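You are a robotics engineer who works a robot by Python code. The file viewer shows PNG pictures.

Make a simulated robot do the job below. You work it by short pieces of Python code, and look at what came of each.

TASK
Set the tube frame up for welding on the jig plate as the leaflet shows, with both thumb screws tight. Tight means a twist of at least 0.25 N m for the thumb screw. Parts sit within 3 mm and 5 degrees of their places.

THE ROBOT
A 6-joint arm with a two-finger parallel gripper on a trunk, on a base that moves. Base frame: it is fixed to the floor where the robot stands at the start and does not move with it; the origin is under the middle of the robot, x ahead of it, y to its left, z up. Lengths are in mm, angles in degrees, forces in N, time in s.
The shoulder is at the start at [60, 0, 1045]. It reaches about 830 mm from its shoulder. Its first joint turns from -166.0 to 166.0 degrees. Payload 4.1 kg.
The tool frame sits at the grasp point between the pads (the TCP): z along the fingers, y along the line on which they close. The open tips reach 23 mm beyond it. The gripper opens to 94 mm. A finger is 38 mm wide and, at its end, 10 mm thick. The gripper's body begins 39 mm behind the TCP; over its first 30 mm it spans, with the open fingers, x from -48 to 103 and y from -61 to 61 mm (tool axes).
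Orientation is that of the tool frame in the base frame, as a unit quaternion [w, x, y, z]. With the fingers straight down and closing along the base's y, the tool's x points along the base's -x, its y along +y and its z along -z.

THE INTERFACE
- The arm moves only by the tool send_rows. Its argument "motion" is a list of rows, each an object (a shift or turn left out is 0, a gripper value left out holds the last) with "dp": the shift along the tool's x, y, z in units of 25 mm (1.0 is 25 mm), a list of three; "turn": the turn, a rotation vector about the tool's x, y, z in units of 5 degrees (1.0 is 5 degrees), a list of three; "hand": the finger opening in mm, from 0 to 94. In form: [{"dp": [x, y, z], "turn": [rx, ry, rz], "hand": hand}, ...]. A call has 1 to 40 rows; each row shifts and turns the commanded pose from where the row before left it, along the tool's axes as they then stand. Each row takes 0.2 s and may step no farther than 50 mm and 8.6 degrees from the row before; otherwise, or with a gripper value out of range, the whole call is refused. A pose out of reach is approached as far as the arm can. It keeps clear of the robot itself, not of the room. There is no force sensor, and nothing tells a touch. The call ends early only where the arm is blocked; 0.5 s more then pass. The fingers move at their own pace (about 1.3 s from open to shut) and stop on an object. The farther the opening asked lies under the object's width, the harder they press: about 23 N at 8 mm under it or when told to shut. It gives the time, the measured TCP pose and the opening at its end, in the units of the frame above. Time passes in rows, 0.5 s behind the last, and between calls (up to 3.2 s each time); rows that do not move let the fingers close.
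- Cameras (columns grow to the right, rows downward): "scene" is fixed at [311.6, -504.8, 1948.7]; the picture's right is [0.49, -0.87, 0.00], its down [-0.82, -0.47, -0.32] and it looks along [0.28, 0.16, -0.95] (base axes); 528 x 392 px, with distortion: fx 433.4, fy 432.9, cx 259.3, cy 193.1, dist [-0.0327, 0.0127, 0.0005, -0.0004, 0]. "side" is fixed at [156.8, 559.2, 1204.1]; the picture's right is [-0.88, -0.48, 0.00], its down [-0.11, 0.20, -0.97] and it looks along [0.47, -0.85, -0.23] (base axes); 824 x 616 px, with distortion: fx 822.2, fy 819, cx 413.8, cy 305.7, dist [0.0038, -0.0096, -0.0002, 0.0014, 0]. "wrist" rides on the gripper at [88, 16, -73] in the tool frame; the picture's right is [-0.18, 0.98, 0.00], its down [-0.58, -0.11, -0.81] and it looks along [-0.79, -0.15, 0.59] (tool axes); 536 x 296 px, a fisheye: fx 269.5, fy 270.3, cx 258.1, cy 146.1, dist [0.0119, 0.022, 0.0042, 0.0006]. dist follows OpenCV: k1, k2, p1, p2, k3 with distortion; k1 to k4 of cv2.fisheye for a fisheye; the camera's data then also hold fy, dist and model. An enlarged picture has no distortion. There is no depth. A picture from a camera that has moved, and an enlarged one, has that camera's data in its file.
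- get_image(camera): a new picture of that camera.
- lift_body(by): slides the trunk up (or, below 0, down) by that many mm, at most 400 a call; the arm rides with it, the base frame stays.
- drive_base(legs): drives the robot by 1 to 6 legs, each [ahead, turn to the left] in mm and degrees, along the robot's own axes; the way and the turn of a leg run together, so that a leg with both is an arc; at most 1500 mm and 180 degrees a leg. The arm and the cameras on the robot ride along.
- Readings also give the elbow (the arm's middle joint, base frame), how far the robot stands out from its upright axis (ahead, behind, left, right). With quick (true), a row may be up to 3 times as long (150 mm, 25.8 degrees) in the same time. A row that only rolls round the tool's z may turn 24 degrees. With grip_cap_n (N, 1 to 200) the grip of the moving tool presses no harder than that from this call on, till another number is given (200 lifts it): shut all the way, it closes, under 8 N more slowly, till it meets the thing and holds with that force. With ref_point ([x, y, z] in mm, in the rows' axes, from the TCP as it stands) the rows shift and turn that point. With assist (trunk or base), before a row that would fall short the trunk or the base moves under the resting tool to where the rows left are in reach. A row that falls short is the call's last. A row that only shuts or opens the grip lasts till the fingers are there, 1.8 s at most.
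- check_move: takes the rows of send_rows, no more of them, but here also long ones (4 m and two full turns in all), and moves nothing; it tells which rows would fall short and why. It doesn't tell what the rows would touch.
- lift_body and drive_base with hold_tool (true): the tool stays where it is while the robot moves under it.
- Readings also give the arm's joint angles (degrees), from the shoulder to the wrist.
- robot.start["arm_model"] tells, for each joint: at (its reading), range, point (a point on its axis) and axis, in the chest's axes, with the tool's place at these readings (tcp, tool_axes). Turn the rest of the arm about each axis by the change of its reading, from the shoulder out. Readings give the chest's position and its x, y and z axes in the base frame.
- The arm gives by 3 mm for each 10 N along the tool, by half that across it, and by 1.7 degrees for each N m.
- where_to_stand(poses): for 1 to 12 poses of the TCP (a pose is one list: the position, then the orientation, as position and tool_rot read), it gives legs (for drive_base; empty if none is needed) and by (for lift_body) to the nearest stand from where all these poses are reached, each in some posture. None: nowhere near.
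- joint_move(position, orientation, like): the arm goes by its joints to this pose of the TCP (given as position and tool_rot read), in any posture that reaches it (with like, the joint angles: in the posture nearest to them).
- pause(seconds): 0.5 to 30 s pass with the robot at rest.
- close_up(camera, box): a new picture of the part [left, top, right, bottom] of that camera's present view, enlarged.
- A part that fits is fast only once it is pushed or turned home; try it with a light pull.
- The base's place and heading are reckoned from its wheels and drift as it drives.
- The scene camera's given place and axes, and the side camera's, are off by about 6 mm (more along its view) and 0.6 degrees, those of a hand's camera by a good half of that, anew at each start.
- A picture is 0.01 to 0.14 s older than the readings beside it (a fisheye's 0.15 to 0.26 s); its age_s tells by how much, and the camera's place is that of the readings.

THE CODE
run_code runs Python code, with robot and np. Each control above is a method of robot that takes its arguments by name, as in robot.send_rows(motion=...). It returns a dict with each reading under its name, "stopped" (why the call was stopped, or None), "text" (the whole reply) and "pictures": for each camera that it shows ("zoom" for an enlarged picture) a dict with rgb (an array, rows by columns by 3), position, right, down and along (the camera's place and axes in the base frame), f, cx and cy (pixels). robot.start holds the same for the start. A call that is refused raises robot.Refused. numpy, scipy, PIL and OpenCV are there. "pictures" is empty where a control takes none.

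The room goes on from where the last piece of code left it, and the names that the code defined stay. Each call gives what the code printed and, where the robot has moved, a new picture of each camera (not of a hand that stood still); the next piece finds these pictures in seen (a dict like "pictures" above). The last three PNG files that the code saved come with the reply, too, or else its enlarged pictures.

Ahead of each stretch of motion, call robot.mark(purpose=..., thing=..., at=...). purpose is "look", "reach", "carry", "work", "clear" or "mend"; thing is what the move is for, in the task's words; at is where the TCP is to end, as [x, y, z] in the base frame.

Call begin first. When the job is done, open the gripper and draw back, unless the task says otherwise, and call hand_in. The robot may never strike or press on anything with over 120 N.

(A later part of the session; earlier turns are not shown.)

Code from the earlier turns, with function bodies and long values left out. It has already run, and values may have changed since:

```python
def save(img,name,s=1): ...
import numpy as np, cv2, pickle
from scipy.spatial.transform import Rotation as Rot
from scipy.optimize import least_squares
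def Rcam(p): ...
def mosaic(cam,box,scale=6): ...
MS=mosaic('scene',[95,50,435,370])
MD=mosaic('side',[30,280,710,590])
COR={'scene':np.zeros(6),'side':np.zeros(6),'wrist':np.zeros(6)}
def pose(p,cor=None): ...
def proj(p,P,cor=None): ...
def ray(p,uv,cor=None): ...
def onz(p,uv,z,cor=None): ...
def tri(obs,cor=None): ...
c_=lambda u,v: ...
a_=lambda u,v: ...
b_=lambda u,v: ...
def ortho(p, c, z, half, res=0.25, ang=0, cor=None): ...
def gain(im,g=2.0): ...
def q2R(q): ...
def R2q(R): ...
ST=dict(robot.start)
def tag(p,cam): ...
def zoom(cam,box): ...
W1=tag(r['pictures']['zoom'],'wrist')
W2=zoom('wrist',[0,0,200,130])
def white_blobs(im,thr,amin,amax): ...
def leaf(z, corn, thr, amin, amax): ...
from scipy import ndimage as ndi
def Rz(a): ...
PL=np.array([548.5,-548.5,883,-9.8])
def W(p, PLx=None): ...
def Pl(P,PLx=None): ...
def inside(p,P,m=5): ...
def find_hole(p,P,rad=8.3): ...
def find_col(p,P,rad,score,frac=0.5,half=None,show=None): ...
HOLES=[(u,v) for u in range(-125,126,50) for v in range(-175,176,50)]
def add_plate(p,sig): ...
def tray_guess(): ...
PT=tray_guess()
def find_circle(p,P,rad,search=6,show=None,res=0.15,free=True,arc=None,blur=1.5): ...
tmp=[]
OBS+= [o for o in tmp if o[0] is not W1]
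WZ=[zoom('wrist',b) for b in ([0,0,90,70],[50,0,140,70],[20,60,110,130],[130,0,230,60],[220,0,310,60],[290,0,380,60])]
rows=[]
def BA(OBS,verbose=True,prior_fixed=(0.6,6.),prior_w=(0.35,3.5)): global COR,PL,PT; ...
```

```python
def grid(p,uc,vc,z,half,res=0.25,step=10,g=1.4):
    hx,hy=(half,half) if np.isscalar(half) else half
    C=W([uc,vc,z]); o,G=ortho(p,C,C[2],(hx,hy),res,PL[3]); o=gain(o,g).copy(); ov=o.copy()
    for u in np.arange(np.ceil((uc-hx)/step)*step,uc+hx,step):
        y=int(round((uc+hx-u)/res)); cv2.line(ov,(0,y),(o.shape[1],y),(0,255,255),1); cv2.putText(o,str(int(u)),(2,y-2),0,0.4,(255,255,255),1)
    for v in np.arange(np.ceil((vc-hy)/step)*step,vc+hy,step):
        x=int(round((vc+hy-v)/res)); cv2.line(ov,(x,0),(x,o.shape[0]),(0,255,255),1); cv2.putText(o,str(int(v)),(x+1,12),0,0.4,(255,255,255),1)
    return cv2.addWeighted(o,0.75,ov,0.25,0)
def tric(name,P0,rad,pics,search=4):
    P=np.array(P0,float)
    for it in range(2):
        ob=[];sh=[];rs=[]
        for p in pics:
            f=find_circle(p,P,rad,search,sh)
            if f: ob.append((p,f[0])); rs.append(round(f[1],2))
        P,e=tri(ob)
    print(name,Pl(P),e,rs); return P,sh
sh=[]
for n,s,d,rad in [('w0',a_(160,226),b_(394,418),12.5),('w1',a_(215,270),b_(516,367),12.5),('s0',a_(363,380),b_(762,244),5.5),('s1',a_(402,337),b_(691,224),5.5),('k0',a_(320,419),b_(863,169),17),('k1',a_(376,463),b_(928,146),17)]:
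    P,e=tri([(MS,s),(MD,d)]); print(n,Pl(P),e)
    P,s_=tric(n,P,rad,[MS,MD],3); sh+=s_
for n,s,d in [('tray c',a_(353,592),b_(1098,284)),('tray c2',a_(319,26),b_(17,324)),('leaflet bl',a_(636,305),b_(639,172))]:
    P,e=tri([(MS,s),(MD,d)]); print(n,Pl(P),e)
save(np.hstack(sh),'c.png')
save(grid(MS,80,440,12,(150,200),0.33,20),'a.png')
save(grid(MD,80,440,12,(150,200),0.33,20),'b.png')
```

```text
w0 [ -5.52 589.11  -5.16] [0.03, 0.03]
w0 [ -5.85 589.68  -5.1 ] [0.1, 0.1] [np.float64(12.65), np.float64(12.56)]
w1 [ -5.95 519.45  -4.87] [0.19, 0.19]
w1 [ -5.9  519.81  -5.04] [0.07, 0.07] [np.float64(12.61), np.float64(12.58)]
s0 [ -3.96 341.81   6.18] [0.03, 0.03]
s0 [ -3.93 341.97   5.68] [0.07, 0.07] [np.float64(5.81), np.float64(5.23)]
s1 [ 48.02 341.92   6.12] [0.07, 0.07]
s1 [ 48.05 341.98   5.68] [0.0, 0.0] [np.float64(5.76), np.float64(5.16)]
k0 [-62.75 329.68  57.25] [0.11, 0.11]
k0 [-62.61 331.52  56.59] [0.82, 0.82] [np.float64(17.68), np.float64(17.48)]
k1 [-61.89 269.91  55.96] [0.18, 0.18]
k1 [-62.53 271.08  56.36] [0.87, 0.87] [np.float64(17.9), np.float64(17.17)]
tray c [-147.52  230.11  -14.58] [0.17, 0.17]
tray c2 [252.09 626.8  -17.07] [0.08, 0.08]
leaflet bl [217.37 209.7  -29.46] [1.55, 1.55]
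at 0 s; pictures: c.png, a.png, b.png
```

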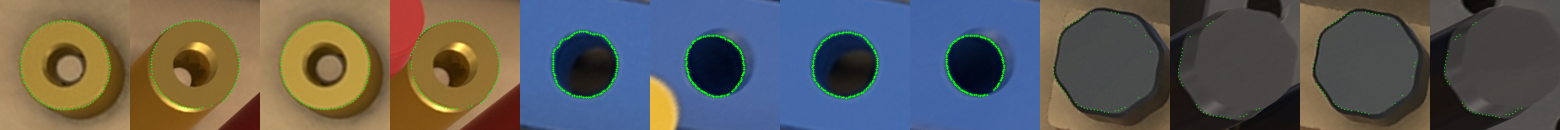

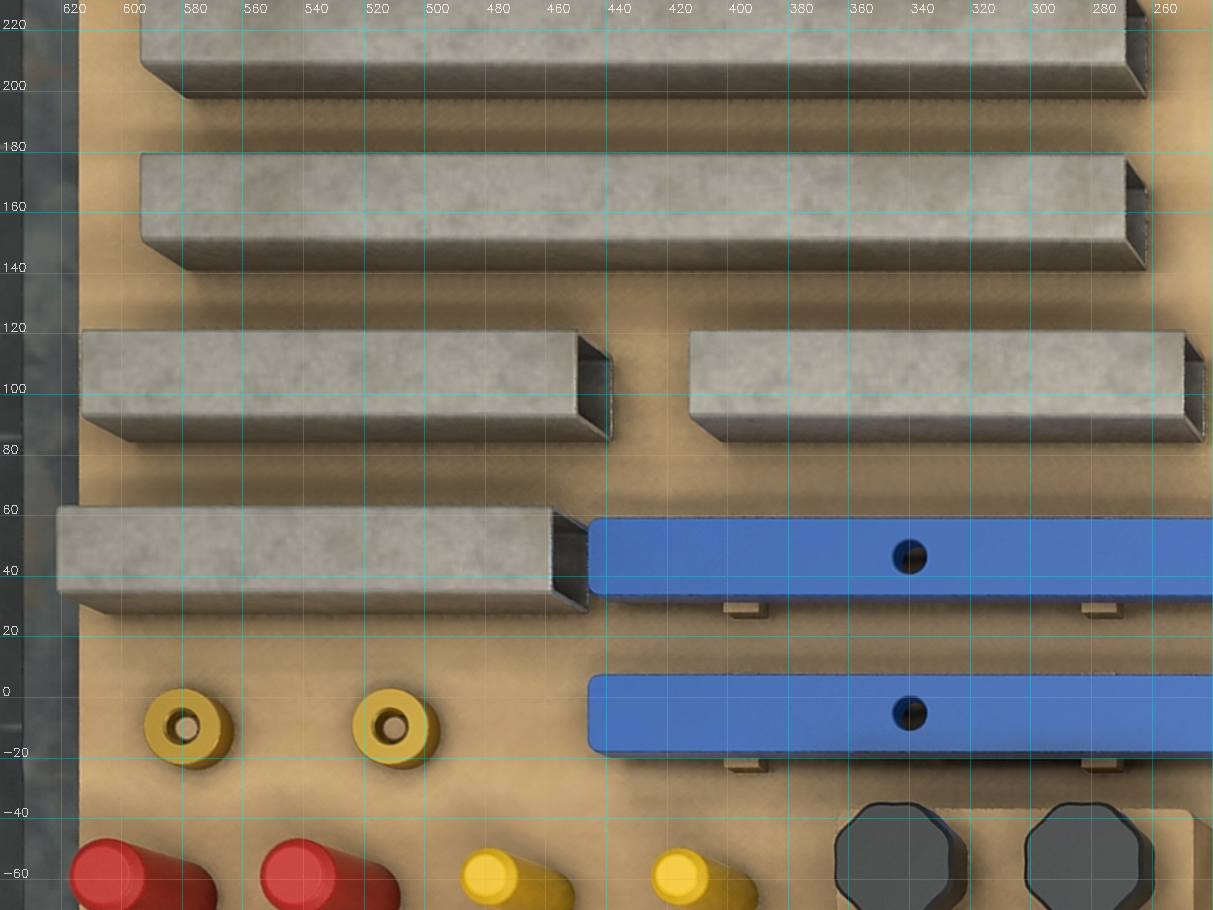

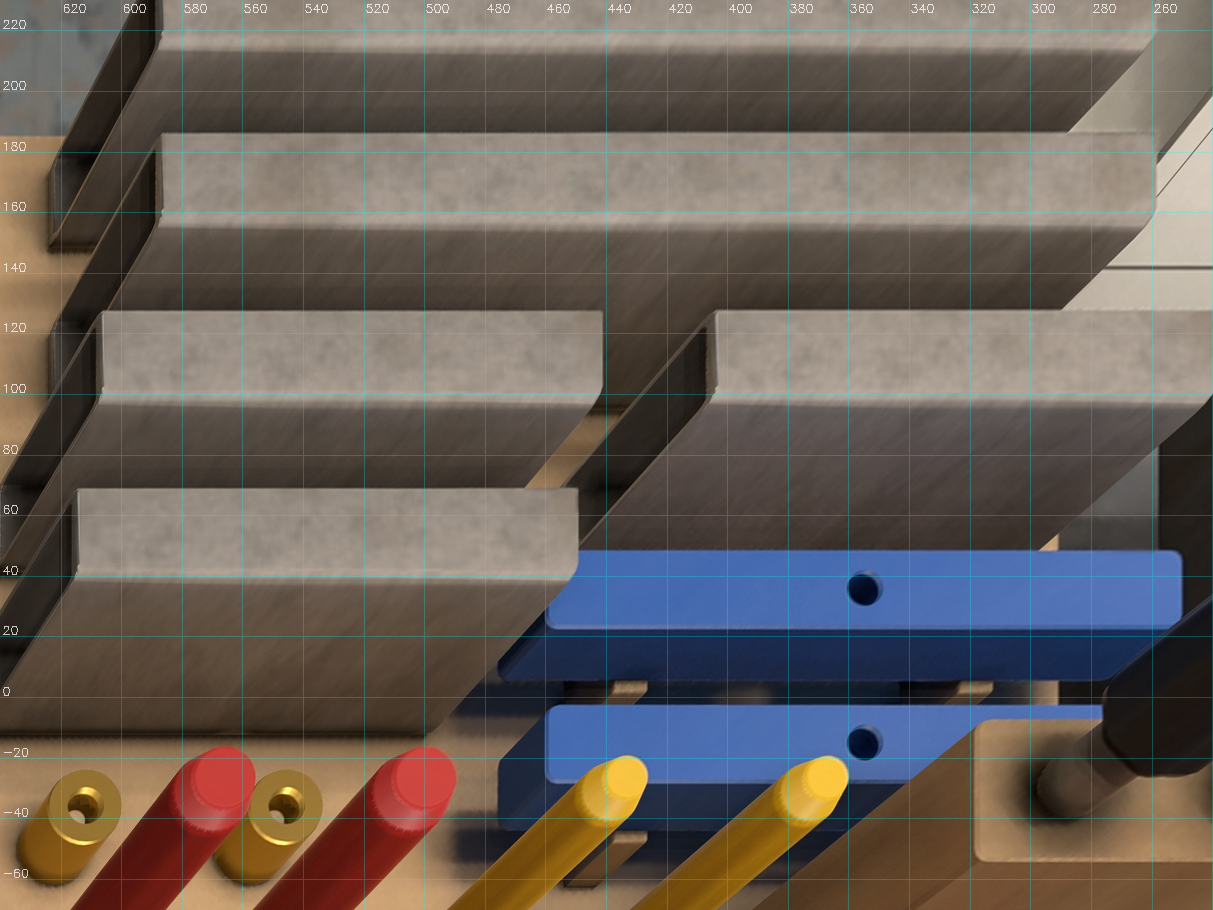

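```python
def prof(p,u0,v0,du,dv,z,L=4,wid=8):
    # strongest edge along (du,dv) near (u0,v0)
    s=np.arange(-L,L,0.05); t=np.linspace(-wid,wid,41)
    P=W(np.stack([u0+s[:,None]*du+t[None]*dv, v0+s[:,None]*dv-t[None]*du, np.full((len(s),41),z)],-1))
    uv=proj(p,P).astype(np.float32); im=cv2.remap(p['rgb'].astype(np.float32),uv[...,0],uv[...,1],cv2.INTER_CUBIC).mean(1)
    g=np.linalg.norm(ndi.gaussian_filter1d(im,4,axis=0,order=1),axis=1); return round(float(s[g.argmax()]+(u0 if du else v0)),2)
for z in (14.5,15,15.5):
    print(z,[[prof(p,u,v,0,1,z,3) for u,v in [(48,620),(48,457),(106,612),(106,449),(106,411),(106,248.5),(164,592),(164,268),(222,592),(222,268)]] for p in (MS,MD)])
print([prof(MS,u,v,1,0,15,3) for u,v in [(62,540),(120,540),(120,330),(178,560),(178,300),(236,560),(236,300)]])
print([prof(MD,u,v,1,0,15,3) for u,v in [(62,540),(120,540),(120,330),(178,560),(178,300),(236,560),(236,300)]])
print('strap',[[prof(p,u,v,a,b,6,3) for u,v,a,b in [(48,449,0,1),(48,235,0,1),(60.5,420,1,0),(35.5,420,1,0),(60.5,260,1,0),(-4,449,0,1),(8.5,420,1,0),(-16.5,430,1,0)]] for p in (MS,MD)])
save(np.vstack([grid(p,-62,300,57,(30,60),0.12,10,2) for p in (MS,MD)]),'a.png')
sc=dict(robot.start['pictures']['scene'],cam='scene'); sd=dict(robot.start['pictures']['side'],cam='side')
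save(grid(sc,-150,200,-30,(600,700),1.2,100,1.8),'b.png')
save(gain(zoom('side',[520,300,824,616])['rgb'],2),'c.png')
print('robot',Pl([0,0,0]))
```

```text
14.5 [[620.05, 456.95, 612.6, 448.6, 411.35, 248.75, 591.95, 268.0, 592.75, 267.95], [617.5, 454.2, 609.5, 446.2, 408.6, 246.2, 592.3, 265.25, 589.85, 265.7]]
15 [[619.75, 456.75, 612.3, 448.4, 411.15, 248.65, 591.65, 267.9, 592.45, 267.8], [618.2, 454.7, 610.2, 446.8, 409.65, 246.05, 593.0, 265.85, 590.55, 265.85]]
15.5 [[619.45, 456.55, 612.0, 448.15, 410.95, 248.5, 591.35, 267.75, 592.15, 267.65], [618.85, 455.65, 610.9, 447.7, 410.65, 247.3, 593.7, 267.1, 591.3, 265.95]]
[62.25, 120.3, 120.25, 178.0, 177.7, 236.95, 236.9]
[62.75, 120.8, 121.0, 178.85, 179.15, 236.85, 237.1]
strap [[448.65, 235.45, 61.15, 35.6, 60.45, 448.95, 8.55, -16.35], [448.25, 235.25, 60.7, 34.1, 60.65, 449.75, 8.75, -14.9]]
robot [-633.93  433.23 -886.39]
at 0 s; pictures: a.png, b.png, c.png
```

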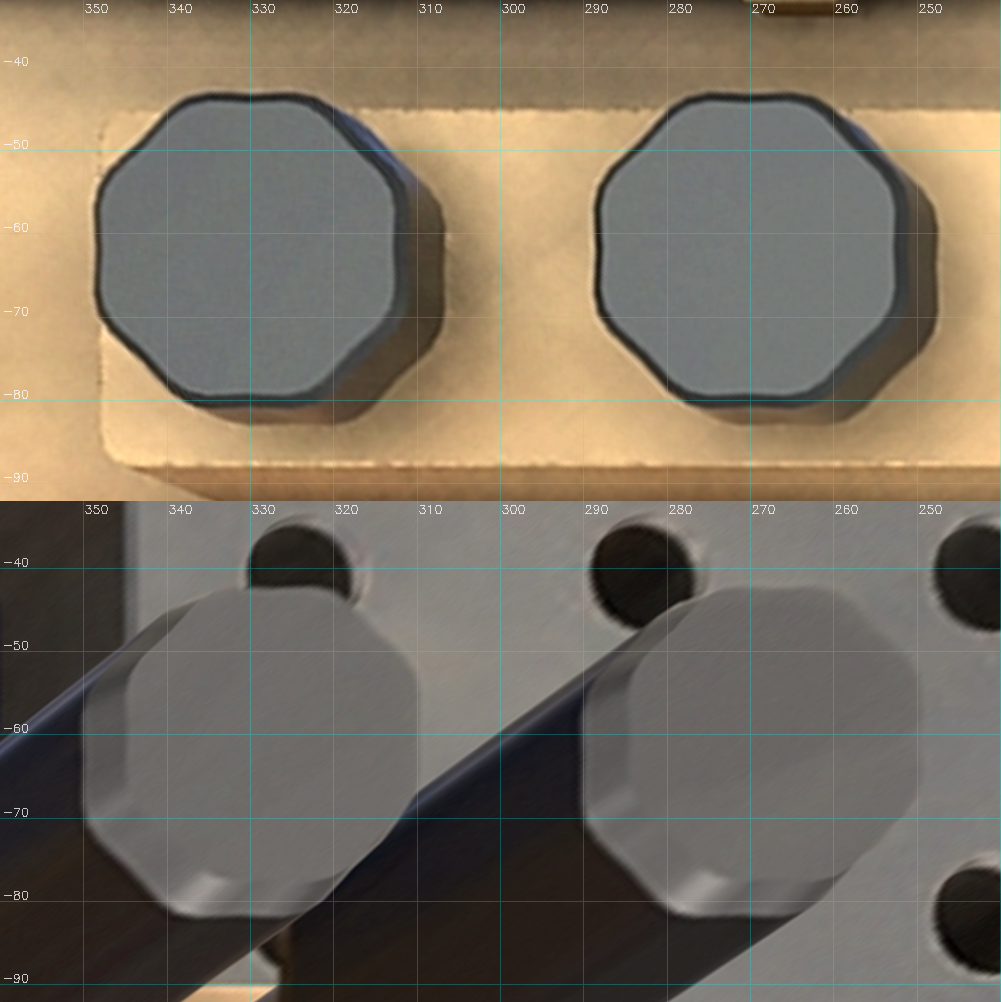

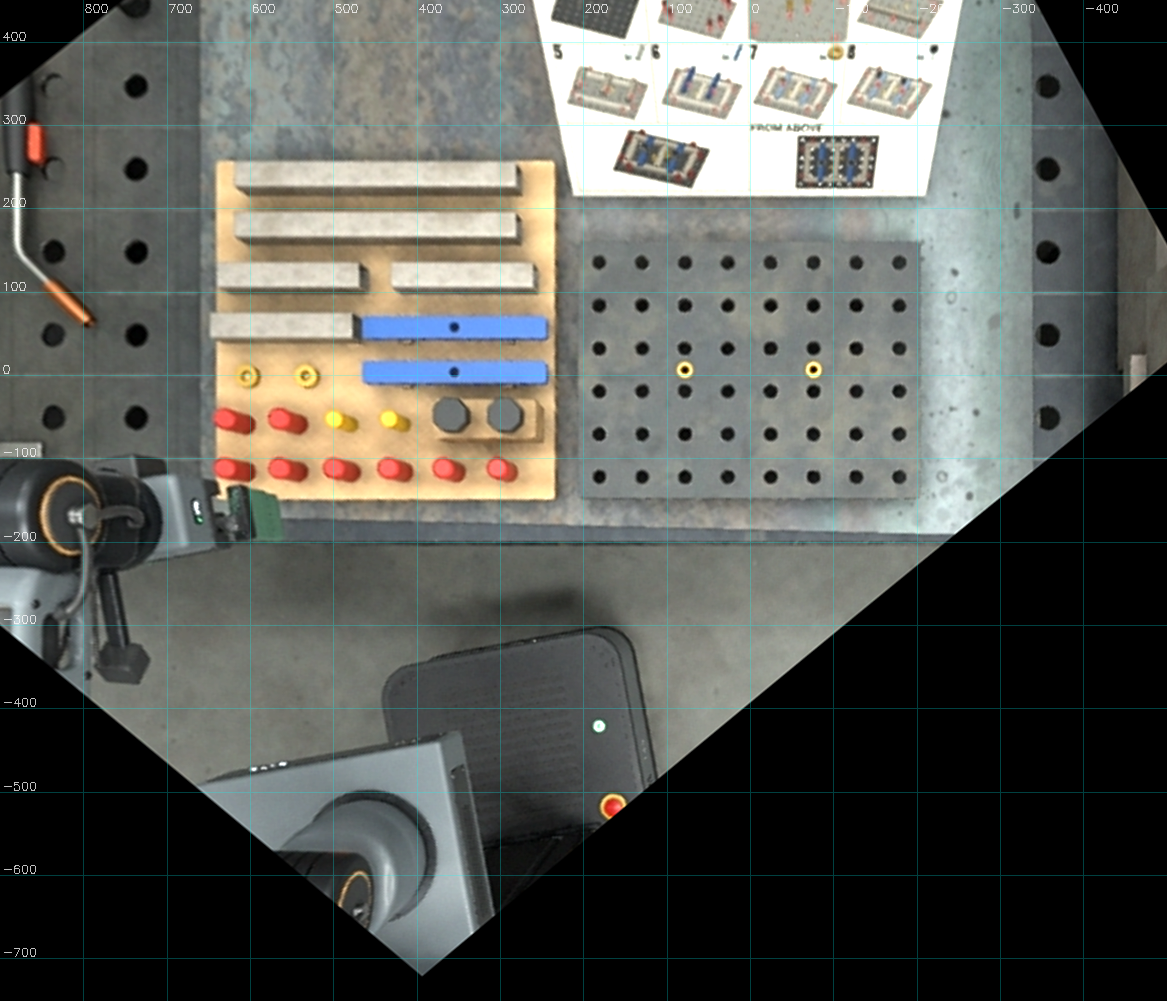

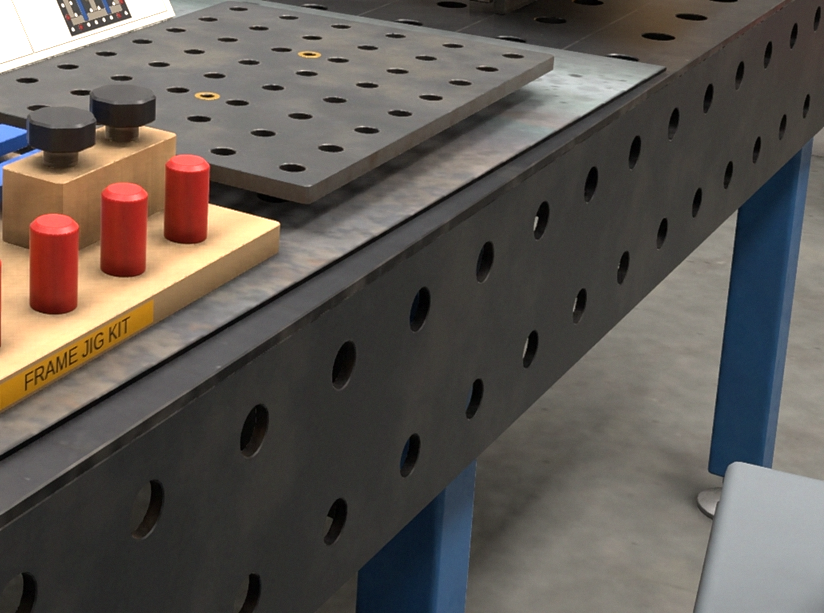

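```python
def Rdown(yaw):  # yaw 0: tool x toward -u, closing along v (plate frame)
    return Rz(PL[3]+yaw)@np.diag([-1.,1,-1])
def pose7(p,yaw): return list(map(float,W(p)))+list(map(float,R2q(Rdown(yaw))))
poses=[pose7(p,y) for p,y in [((222,430,8),90),((222,430,100),90),((125,-125,35),0),((75,-175,35),0),((75,-175,100),0),((-118,595,20),0),((-118,285,20),0),((-125,125,30),0),((106,530,8),90),((-125,-125,30),0)]]
r=robot.where_to_stand(poses=poses); print({k:v for k,v in r.items() if k!='pictures'})
for z in (150,200,250,300,350): print(z,[onz(sc,uv,z)[:2] for uv in [(100,264),(185,303),(192,335),(165,390)]])
for z in (800,850,885,920): print(z,[onz(sc,uv,z)[:2] for uv in [(0,247),(90,312),(45,385)]])
Z=zoom('side',[520,300,824,616])
print('far leg foot',Pl(onz(Z,(712,505),10)))
print('leg wrist',Pl(onz(W2,(745/2,55/2),10)))
for uu in (-200,-170,-140,-110):
    o=[]
    for uv in [(358,590),(418,590),(470,590),(430,500),(730,300),(765,300),(798,300)]:
        t,d=ray(Z,uv); t=Pl(t); d=d@Rz(PL[3]); o.append((t+d*(uu-t[0])/d[0])[1:])
    print(uu,o)
save(gain(zoom('scene',[0,230,220,392])['rgb'],2),'a.png',2); save(gain(zoom('wrist',[0,0,300,100])['rgb'],2),'b.png',2)
```

```text
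{'stopped': None, 'text': 'legs: [[0.0, -38.7], [480.2, 0.0], [0.0, 38.7]]\nby: -300.0', 'legs': [[0.0, -38.7], [480.2, 0.0], [0.0, 38.7]], 'by': -300.0}
150 [array([237.51, 237.76]), array([ 277.56, -158.17]), array([ 186.33, -248.37]), array([ -35.51, -264.46])]
200 [array([239.69, 217.03]), array([ 278.63, -167.88]), array([ 189.94, -255.56]), array([ -25.72, -271.21])]
250 [array([241.87, 196.29]), array([ 279.69, -177.58]), array([ 193.54, -262.75]), array([ -15.93, -277.95])]
300 [array([244.05, 175.56]), array([ 280.76, -187.29]), array([ 197.15, -269.94]), array([  -6.15, -284.69])]
350 [array([246.24, 154.82]), array([ 281.82, -196.99]), array([ 200.76, -277.13]), array([   3.64, -291.44])]
800 [array([168.91, 236.07]), array([151.69, -81.94]), array([-45.7 , -87.56])]
850 [array([175.32, 203.64]), array([ 158.86, -100.49]), array([ -29.91, -105.86])]
885 [array([179.81, 180.93]), array([ 163.88, -113.47]), array([ -18.85, -118.67])]
920 [array([184.31, 158.23]), array([ 168.9 , -126.45]), array([  -7.8 , -131.48])]
far leg foot [  -74.99 -1192.14  -876.39]
leg wrist [-127.02 -118.29 -876.39]
-200 [array([ 204.93, -248.51]), array([ 113.86, -294.86]), array([  22.01, -341.62]), array([ 104.73, -232.75]), array([-620.15, -336.06]), array([-773.03, -387.71]), array([-940.98, -444.46])]
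-170 [array([ 140.92, -293.64]), array([  42.64, -343.67]), array([ -56.47, -394.12]), array([  32.8 , -276.64]), array([-749.42, -388.12]), array([-914.39, -443.86]), array([-1095.62,  -505.09])]
-140 [array([  76.91, -338.78]), array([ -28.57, -392.47]), array([-134.95, -446.62]), array([ -39.14, -320.53]), array([-878.69, -440.18]), array([-1055.75,  -500.  ]), array([-1250.27,  -565.73])]
-110 [array([  12.9 , -383.91]), array([ -99.78, -441.27]), array([-213.43, -499.12]), array([-111.07, -364.43]), array([-1007.96,  -492.24]), array([-1197.11,  -556.15]), array([-1404.91,  -626.36])]
at 0 s; pictures: scene, wrist, side, a.png, b.png
```

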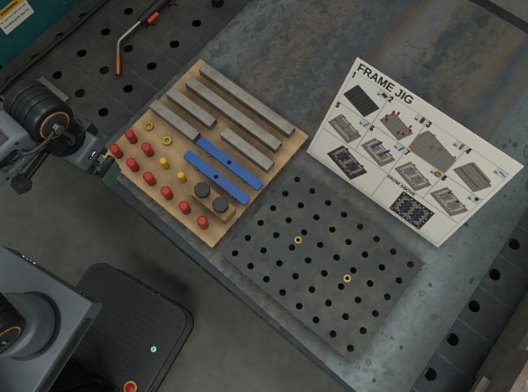

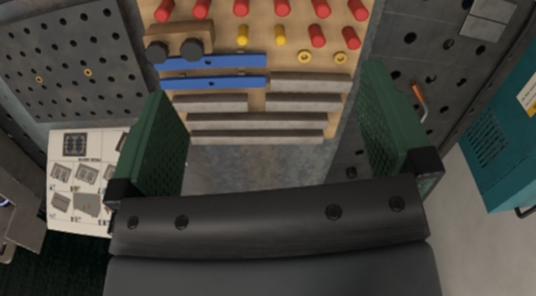

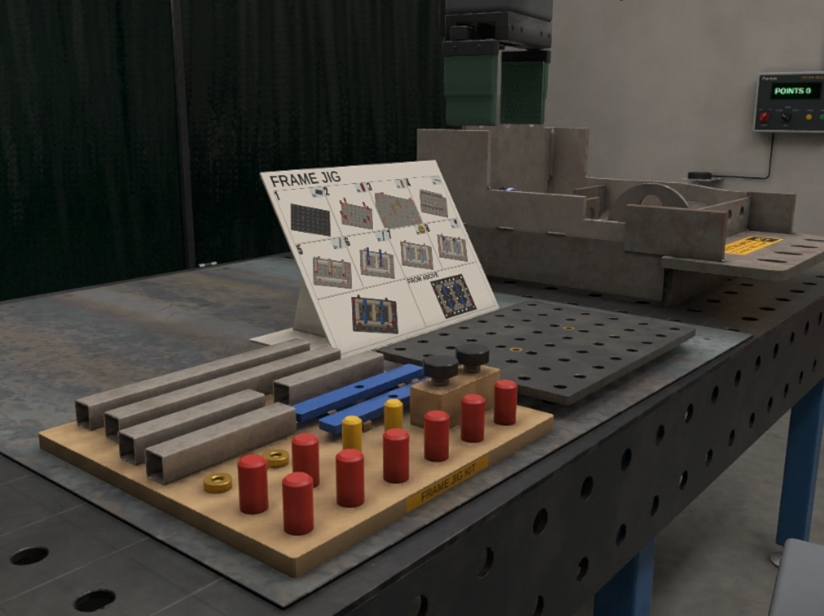

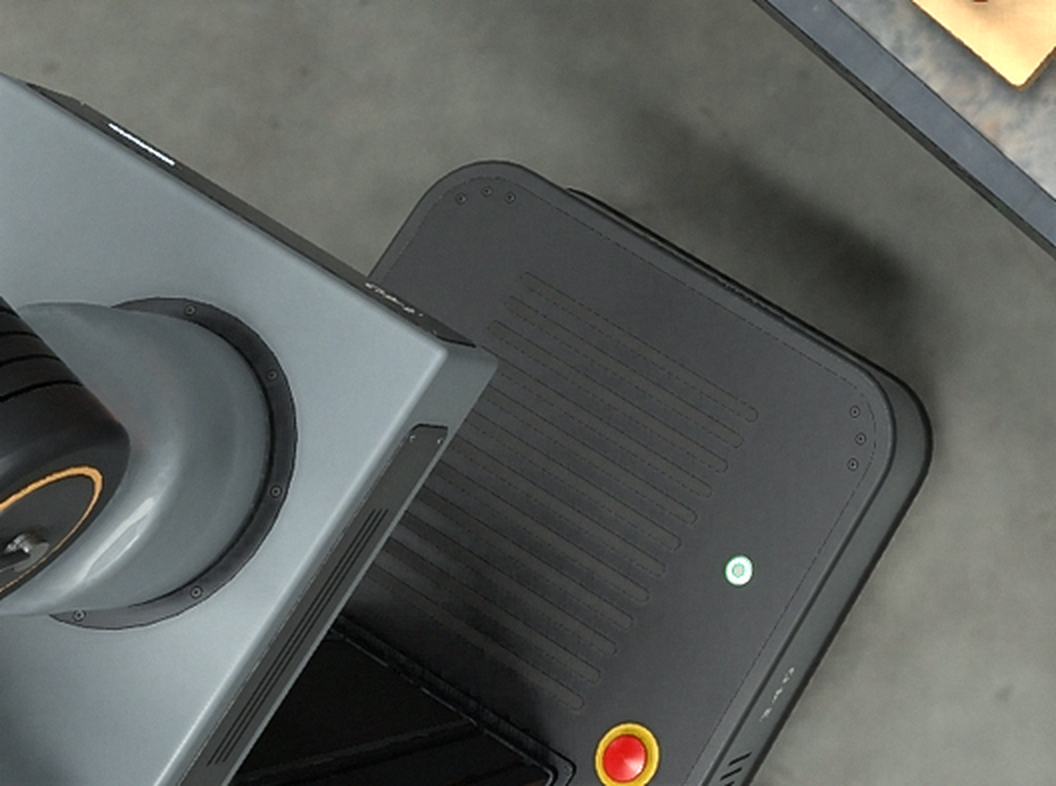

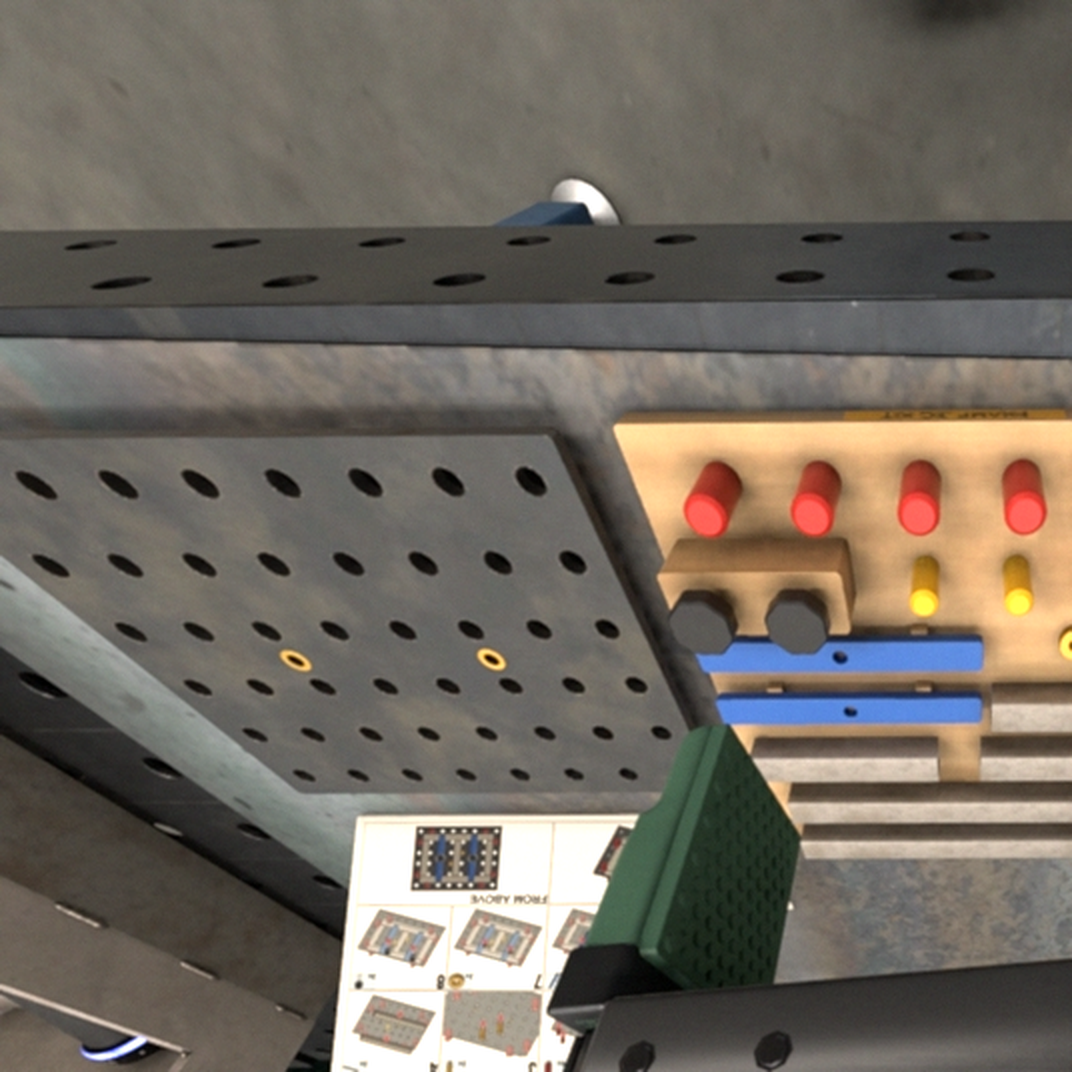

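```python
CMD=dict(p=np.array(ST['position'],float),R=q2R(ST['tool_rot']))
def row_between(p0,R0,p1,R1,hand=None):
    r=dict(dp=[float(x) for x in R0.T@(p1-p0)/25],turn=[float(x) for x in np.degrees(Rot.from_matrix(R0.T@R1).as_rotvec())/5])
    if hand is not None: r['hand']=float(hand)
    return r
def chk(pts):
    p,R=CMD['p'],CMD['R']; rows=[]
    for p1,R1 in pts:
        rows.append(row_between(p,R,np.array(p1,float),R1)); p,R=np.array(p1,float),R1
    return robot.check_move(motion=rows)['text']
R0=np.diag([-1.,1,-1])
for z in (895,990):
    for d in (560,600,620,640,660):
        print(z,d,chk([([60+d,0,z],R0)]))
for d in (200,230,260): print('near',d,chk([([450,0,1000],R0),([60+d,0,1000],R0),([60+d,0,905],R0)]))
# chest box height from its two seen corners
Zs=zoom('scene',[0,230,220,392])
for z in (800,850,885,920): print(z,[onz(Zs,np.array(uv)/2,z)[:2] for uv in [(25,85),(445,345),(497,362),(185,780),(297,440),(160,298),(100,628)]])
```

```text
895 560 every row is in reach
895 600 every row is in reach
895 620 every row is in reach
895 640 every row is in reach
895 660 would fall short: row 1 (row 1: the arm is stretched; short by 11.0 mm and 0.0 degrees; no clear posture reaches the last pose from here; it does with the base 100.0 mm ahead and 0.0 to the left; it does with the tool turned by [21.0, -21.0, 0.0] degrees about the base axes; with assist the robot looks for a place from which the rows are in reach)
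990 560 every row is in reach
990 600 every row is in reach
990 620 every row is in reach
990 640 every row is in reach
990 660 would fall short: row 1 (row 1: the arm is stretched; short by 27.0 mm and 0.0 degrees; no clear posture reaches the last pose from here; it does with the base 100.0 mm ahead and 0.0 to the left; it does with the tool turned by [0.0, -30.0, 0.0] degrees about the base axes; with assist the robot looks for a place from which the rows are in reach)
near 200 would fall short: row 2, 3 (row 2: joint 3 at its end (1 is at the shoulder); short by 20.0 mm and 0.0 degrees; the last pose is in reach with the trunk moved by -400.0 mm; with assist the robot looks for a place from which the rows are in reach)
near 230 would fall short: row 3 (row 3: joint 3 at its end (1 is at the shoulder); short by 72.0 mm and 0.0 degrees; the last pose is in reach with the trunk moved by -100.0 mm; with assist the robot looks for a place from which the rows are in reach)
near 260 every row is in reach
800 [array([174.95, 225.91]), array([174.96, -70.32]), array([ 181.5 , -100.55]), array([-66.58, -82.74]), array([ 95.51, -30.03]), array([118.6 ,  82.56]), array([-30.88,   2.39])]
850 [array([181.1 , 193.92]), array([181.11, -89.38]), array([ 187.37, -118.29]), array([ -49.88, -101.25]), array([105.13, -50.84]), array([127.22,  56.83]), array([-15.74, -19.83])]
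885 [array([185.41, 171.52]), array([ 185.42, -102.71]), array([ 191.47, -130.7 ]), array([ -38.19, -114.21]), array([111.87, -65.41]), array([133.25,  38.82]), array([ -5.14, -35.39])]
920 [array([189.71, 149.13]), array([ 189.73, -116.05]), array([ 195.58, -143.11]), array([ -26.49, -127.17]), array([118.6 , -79.98]), array([139.28,  20.81]), array([  5.47, -50.95])]
at 0 s; pictures: scene, wrist, side, 100_zoom.png
```

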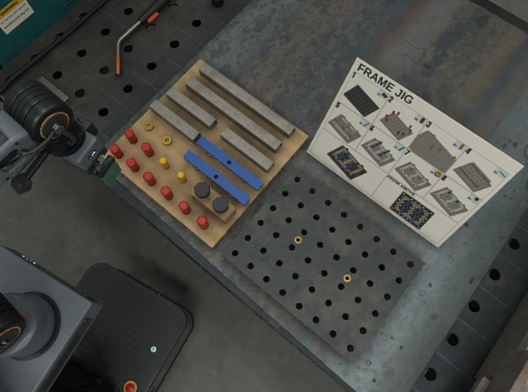

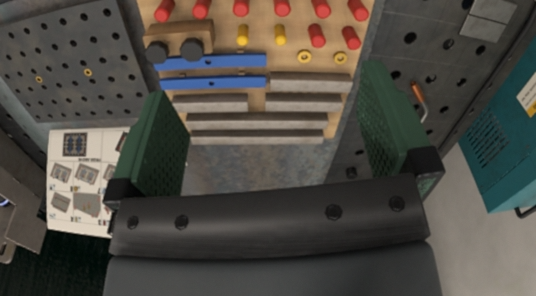

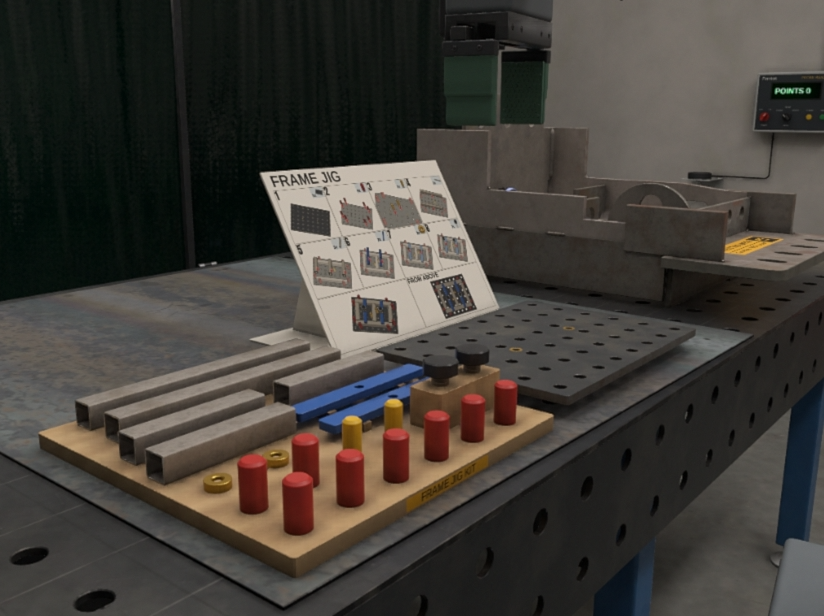

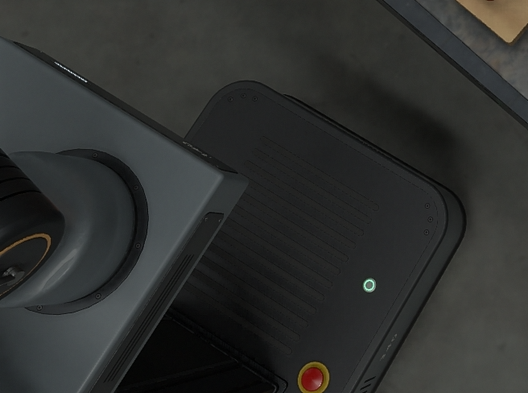

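```python
LOG=[]
def upd(r):
    global ST
    ST={k:v for k,v in r.items() if k!='pictures'}; LOG.append((ST,CMD['p'].copy(),CMD['R'].copy()))
PARTS={f'r{i}':np.array([-117.9,595-62*i-0.15*(5-i)/2.5,32.1]) for i in range(6)}
PTP={k:Pl(v) for k,v in PT.items()}
PL0=PL.copy(); COR0={k:v.copy() for k,v in COR.items()}; OBS0=list(OBS)
robot.mark(purpose='reach',thing='red stop pins on the kit tray',at=[float(x) for x in W([-11,165,334])])
r=robot.drive_base(legs=[[0,-65.2],[172,0],[117.6,55]])
upd(r); print(r['text'])
```

```text
t: 6.9
position: [561.9, -381.1, 1220.6]
tool_rot: [0.0, 0.1, 0.995, 0.0]
grip_width: 93.9
joint angles: [11.4, -0.3, 0.0, 89.6, 0.0, 90.6, -11.4]
elbow: [250.2, -250.7, 1357.0]
trunk travel left (down, up): [-475.0, 115.0]
robot x, y, heading: [159.4, -221.6, -11.1]
stands out: [472.0, 255.0, 268.0, 268.0]
chest position: [160.0, -225.6, 1045.2]
chest axes: [[0.9802, -0.1979, 0.0002], [0.1979, 0.9802, -0.0001], [-0.0002, 0.0001, 1.0]]
at 7 s; pictures: scene, wrist, side
```

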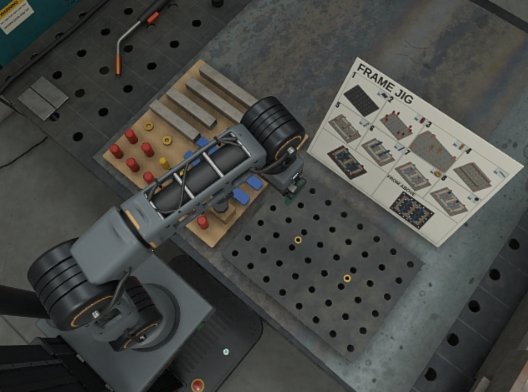

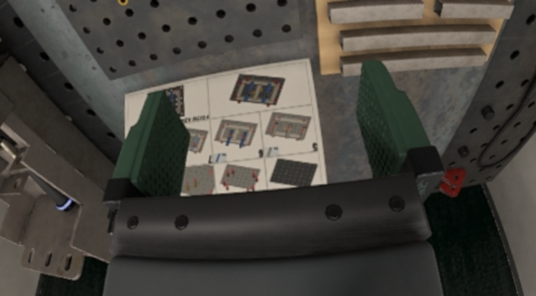

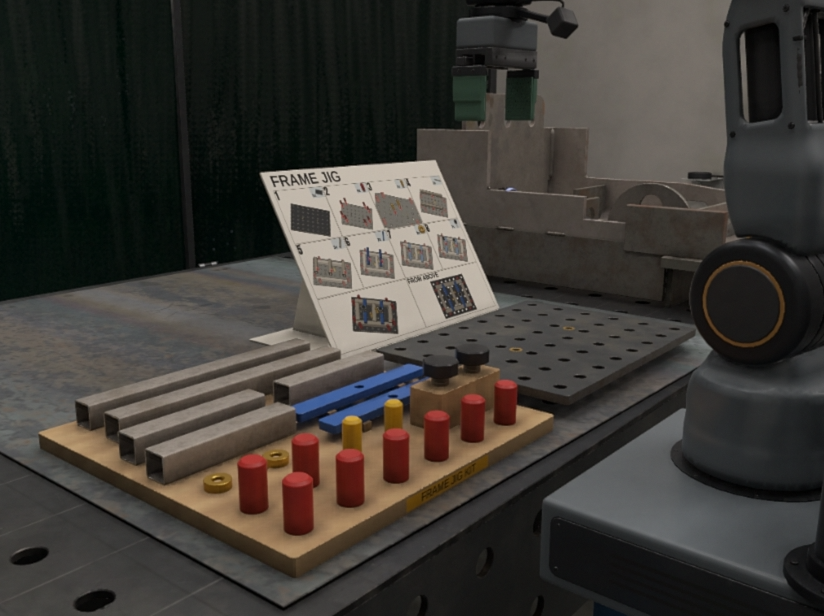

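```python
# from here on every picture carries its pose in the plate frame
PLR=PL0.copy(); HE=COR0['wrist'].copy()
def Wr(p,q=None):
    q=PLR if q is None else q
    return np.asarray(p,float)@Rz(q[3]).T+q[:3]
def Pr(P,q=None):
    q=PLR if q is None else q
    return (np.asarray(P,float)-q[:3])@Rz(q[3])
def pose(p,cor=None):
    if 'own' in p and cor is None: return p['own']
    R=Rcam(p); t=np.array(p['position'],float)
    if p['cam']=='wrist':
        q,c=(PLR,HE) if cor is None else cor
        Rt=p['Rt']; R=Rt@Rot.from_rotvec(c[:3]).as_matrix()@Rt.T@R; t=t+Rt@c[3:]
    else:
        q=PL0; c=COR0[p['cam']]; R=Rot.from_rotvec(c[:3]).as_matrix()@R; t=t+c[3:]
    return Rz(q[3]).T@R,Pr(t,q)
PL=np.zeros(4); PT=dict(PTP)
def box_at(cam,P,half):
    base=tag(seen[cam],cam) if cam=='wrist' else dict(robot.start['pictures'][cam],cam=cam)
    c=proj(base,np.array(P,float)); H,Wd=base['rgb'].shape[:2]; hy=half*(H/Wd if cam!='wrist' else 1)
    x=np.clip(c[0],half,Wd-half); y=np.clip(c[1],hy,H-hy)
    return [x-half,y-hy,x+half,y+hy]
def look(cam,P,half): return zoom(cam,box_at(cam,P,half))
def tcp(): return Pr(ST['position'])
print(tcp())
WZ=[zoom('wrist',b) for b in ([40,0,160,70],[130,0,250,60],[220,0,340,50],[330,0,450,40])]
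wobs=[]
def plate_obs(z,holes=HOLES):
    out=[]
    for h in holes:
        uv=find_hole(z,np.array([h[0],h[1],0.]))
        if uv is not None: out.append((np.array([h[0],h[1],-0.25]),uv))
    for v in (75,-75):
        uv=find_col(z,np.array([0,v,0.1]),9,lambda o:o[...,0]-o[...,2])
        if uv is not None: out.append((np.array([0,v,0.1]),uv))
    return out
for z in WZ:
    o=plate_obs(z); print(len(o),z['f'],[onz(z,uv,0)[:2]-P[:2] for P,uv in o[:4]])
A=look('side',tcp()+[0,0,25],70); B=look('scene',tcp(),44)
save(gain(A['rgb'],1.8),'a.png',1.4); save(gain(B['rgb'],1.8),'b.png',2); save(np.vstack([np.hstack([z['rgb'] for z in WZ[:2]]),np.hstack([z['rgb'] for z in WZ[2:]])]),'c.png')
```

```text
[-13.31 157.93 334.21]
16 708.4 [array([0.93, 2.72]), array([1.13, 2.57]), array([0.73, 3.21]), array([0.81, 3.03])]
13 997.1 [array([0.84, 2.87]), array([0.95, 2.69]), array([1.06, 2.51]), array([1.18, 2.32])]
6 1064.5 [array([1.18, 2.38]), array([1.14, 2.43]), array([1.27, 2.38]), array([0.81, 2.41])]
0 809.1 []
at 7 s; pictures: a.png, b.png, c.png
```

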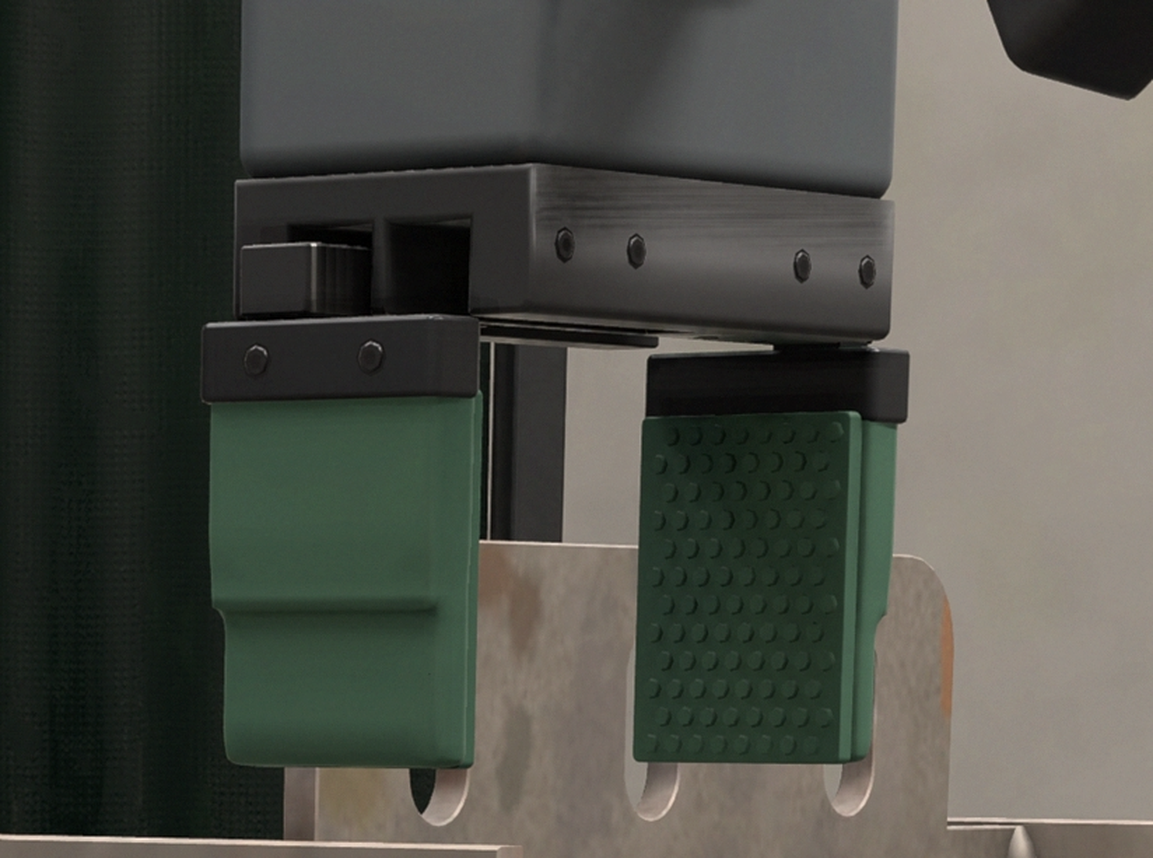

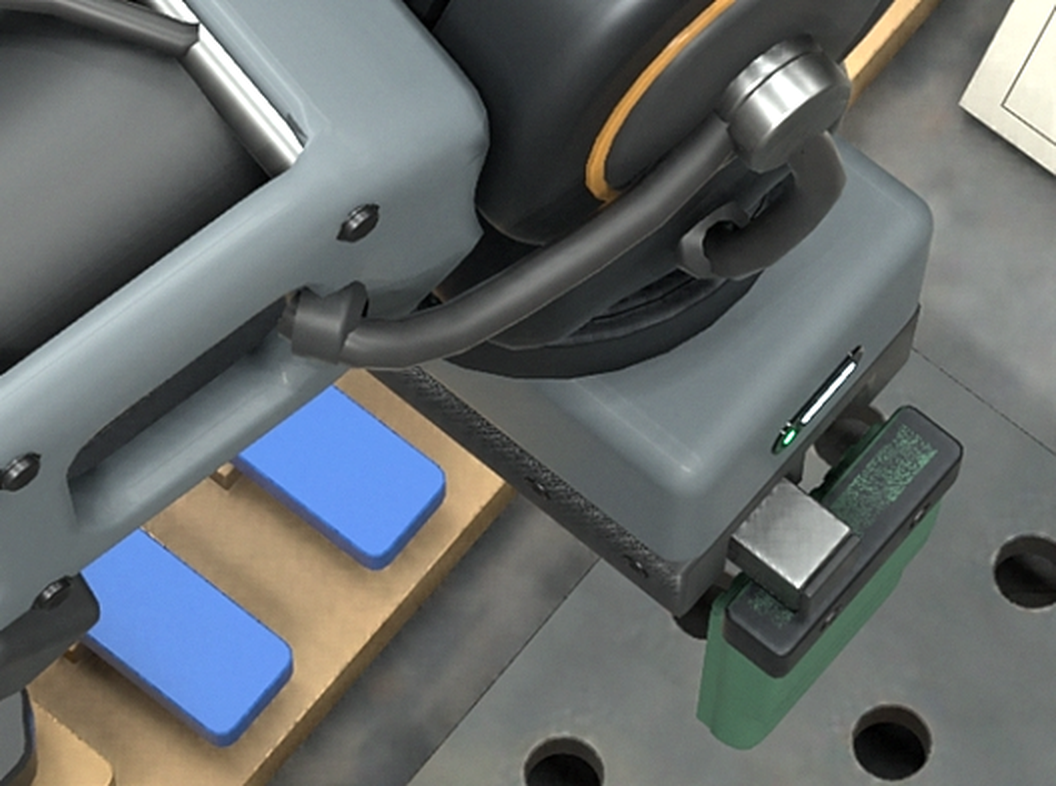

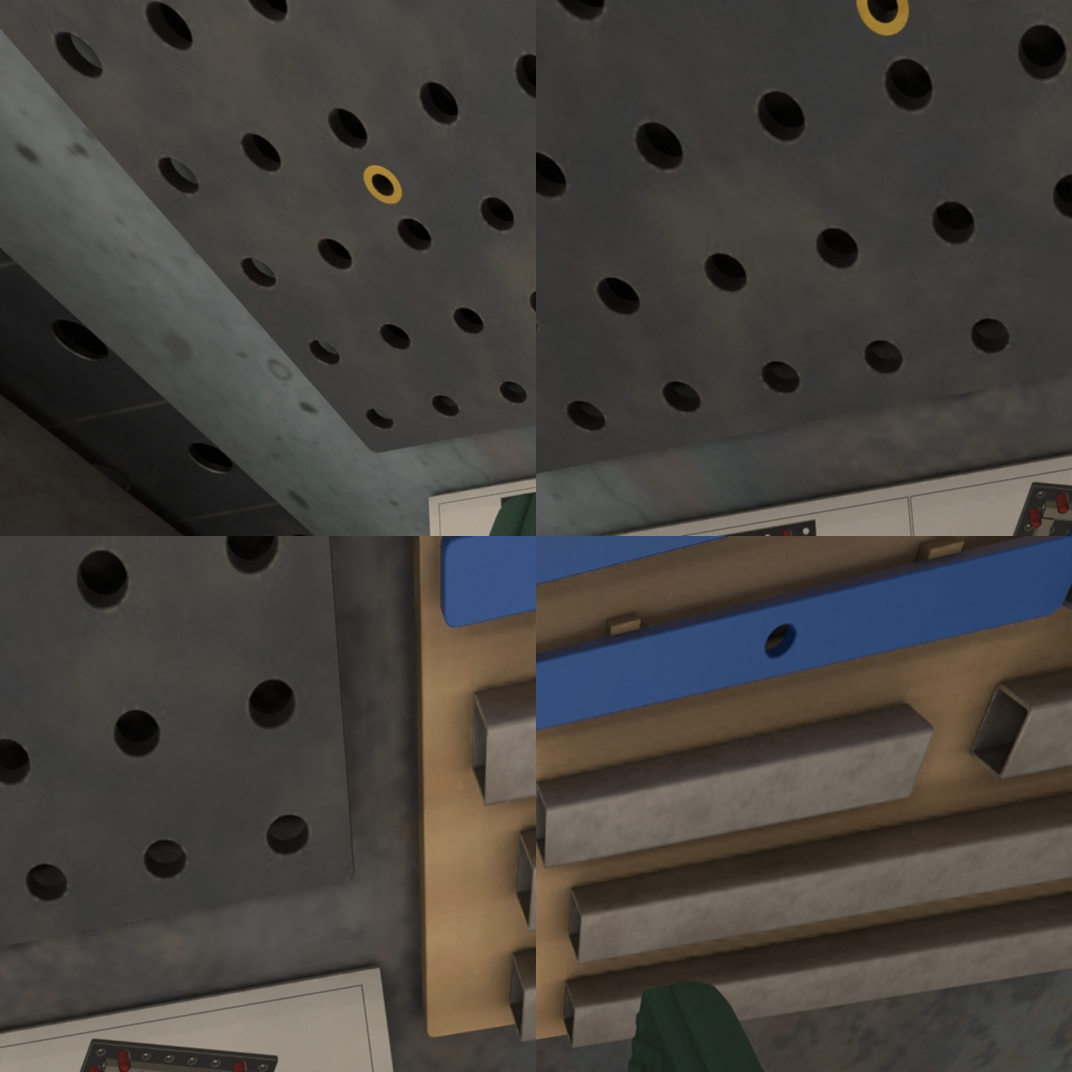

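```python
def pnp(obs,verbose=True):
    # obs: (pic,P,uv,sigma) all taken from one camera pose
    pics={id(o[0]):o[0] for o in obs}
    for p in pics.values(): p.pop('own',None)
    R0,t0=pose(obs[0][0])
    def setp(x):
        for p in pics.values(): p['own']=(Rot.from_rotvec(x[:3]).as_matrix()@R0,t0+x[3:])
    def res(x):
        setp(x); return np.concatenate([(proj(o[0],o[1])-o[2])/o[3] for o in obs]+[x[:3]/0.02,x[3:]/10])
    s=least_squares(res,np.zeros(6),loss='soft_l1',f_scale=1,x_scale=[.01]*3+[1]*3); setp(s.x)
    if verbose: print('pnp n',len(obs),'rms',round(float(np.sqrt(np.mean(s.fun**2))),2),'drot',np.degrees(s.x[:3]),'dt',s.x[3:],'sd',np.sqrt(np.diag(np.linalg.inv(s.jac.T@s.jac)))[3:])
    return obs[0][0]['own']
obs=[(z,P,uv,z['f']/1500) for z in WZ for P,uv in plate_obs(z)]
f=find_circle(WZ[3],np.array([48.05,341.98,5.8]),5.7,5); print(f); obs.append((WZ[3],np.array([48.05,341.98,5.8]),f[0],0.5))
own=pnp(obs)
WP=[dict(own=own,pic=WZ[0],st=ST)]
def boxwire(im,p,T,lo,hi,col,s=1):
    R,t=T
    C=np.array([[x,y,z] for x in (lo[0],hi[0]) for y in (lo[1],hi[1]) for z in (lo[2],hi[2])])
    uv=(proj(p,C@R.T+t)+0.5)*s-0.5
    for i in range(8):
        for j in range(i):
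            if bin(i^j).count('1')==1: cv2.line(im,tuple((uv[i]*16).astype(int)),tuple((uv[j]*16).astype(int)),col,1,cv2.LINE_AA,4)
def fingers(p,T,gw,s=2,g=1.8):
    im=cv2.resize(gain(p['rgb'],g),None,fx=s,fy=s,interpolation=cv2.INTER_CUBIC)
    boxwire(im,p,T,(-19,gw/2,-27),(19,gw/2+10,23),(255,255,0),s); boxwire(im,p,T,(-19,-gw/2-10,-27),(19,-gw/2,23),(255,0,255),s)
    return im
# tool pose implied by the wrist camera pose and the given hand-eye
def tool_from(own,pic,c=None):
    c=HE if c is None else c
    Rt=pic['Rt']; Rct=Rot.from_rotvec(c[:3]).as_matrix()@Rt.T@Rcam(pic); tct=np.array([88,16,-73.])+c[3:]
    R=own[0]@Rct.T; return R,own[1]-R@tct
T=tool_from(own,WZ[0],np.zeros(6)); print(T, tcp())
print('cam in tool',[(p['Rt'].T@(p['position']-p['tcp']),np.degrees(Rot.from_matrix(p['Rt'].T@Rcam(p)).as_rotvec())) for p in (W1,WZ[0])])
F=zoom('wrist',[100,50,450,240]); F['own']=own
save(fingers(A,T,93.9,1.5),'a.png'); save(fingers(B,T,93.9,2),'b.png'); save(fingers(F,T,93.9,2.5),'c.png')
```

```text
(array([243.61, 104.46]), np.float64(5.677435003914076), np.int64(90), np.float64(0.16414942512563932))
pnp n 36 rms 0.63 drot [-0.04 -0.13  0.09] dt [-2.37 -2.38 -0.06] sd [0.68 0.49 0.4 ]
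(array([[-1.  ,  0.02,  0.  ],
       [ 0.02,  1.  , -0.  ],
       [-0.  , -0.  , -1.  ]]), array([-18.66, 156.3 , 336.31])) [-13.31 157.93 334.21]
cam in tool [(array([ 88.4,  17.6, -75.7]), array([-38.78, -46.78,  92.3 ])), (array([ 89.97,  16.94, -74.9 ]), array([-38.8 , -46.71,  92.38]))]
at 7 s; pictures: a.png, b.png, c.png
```

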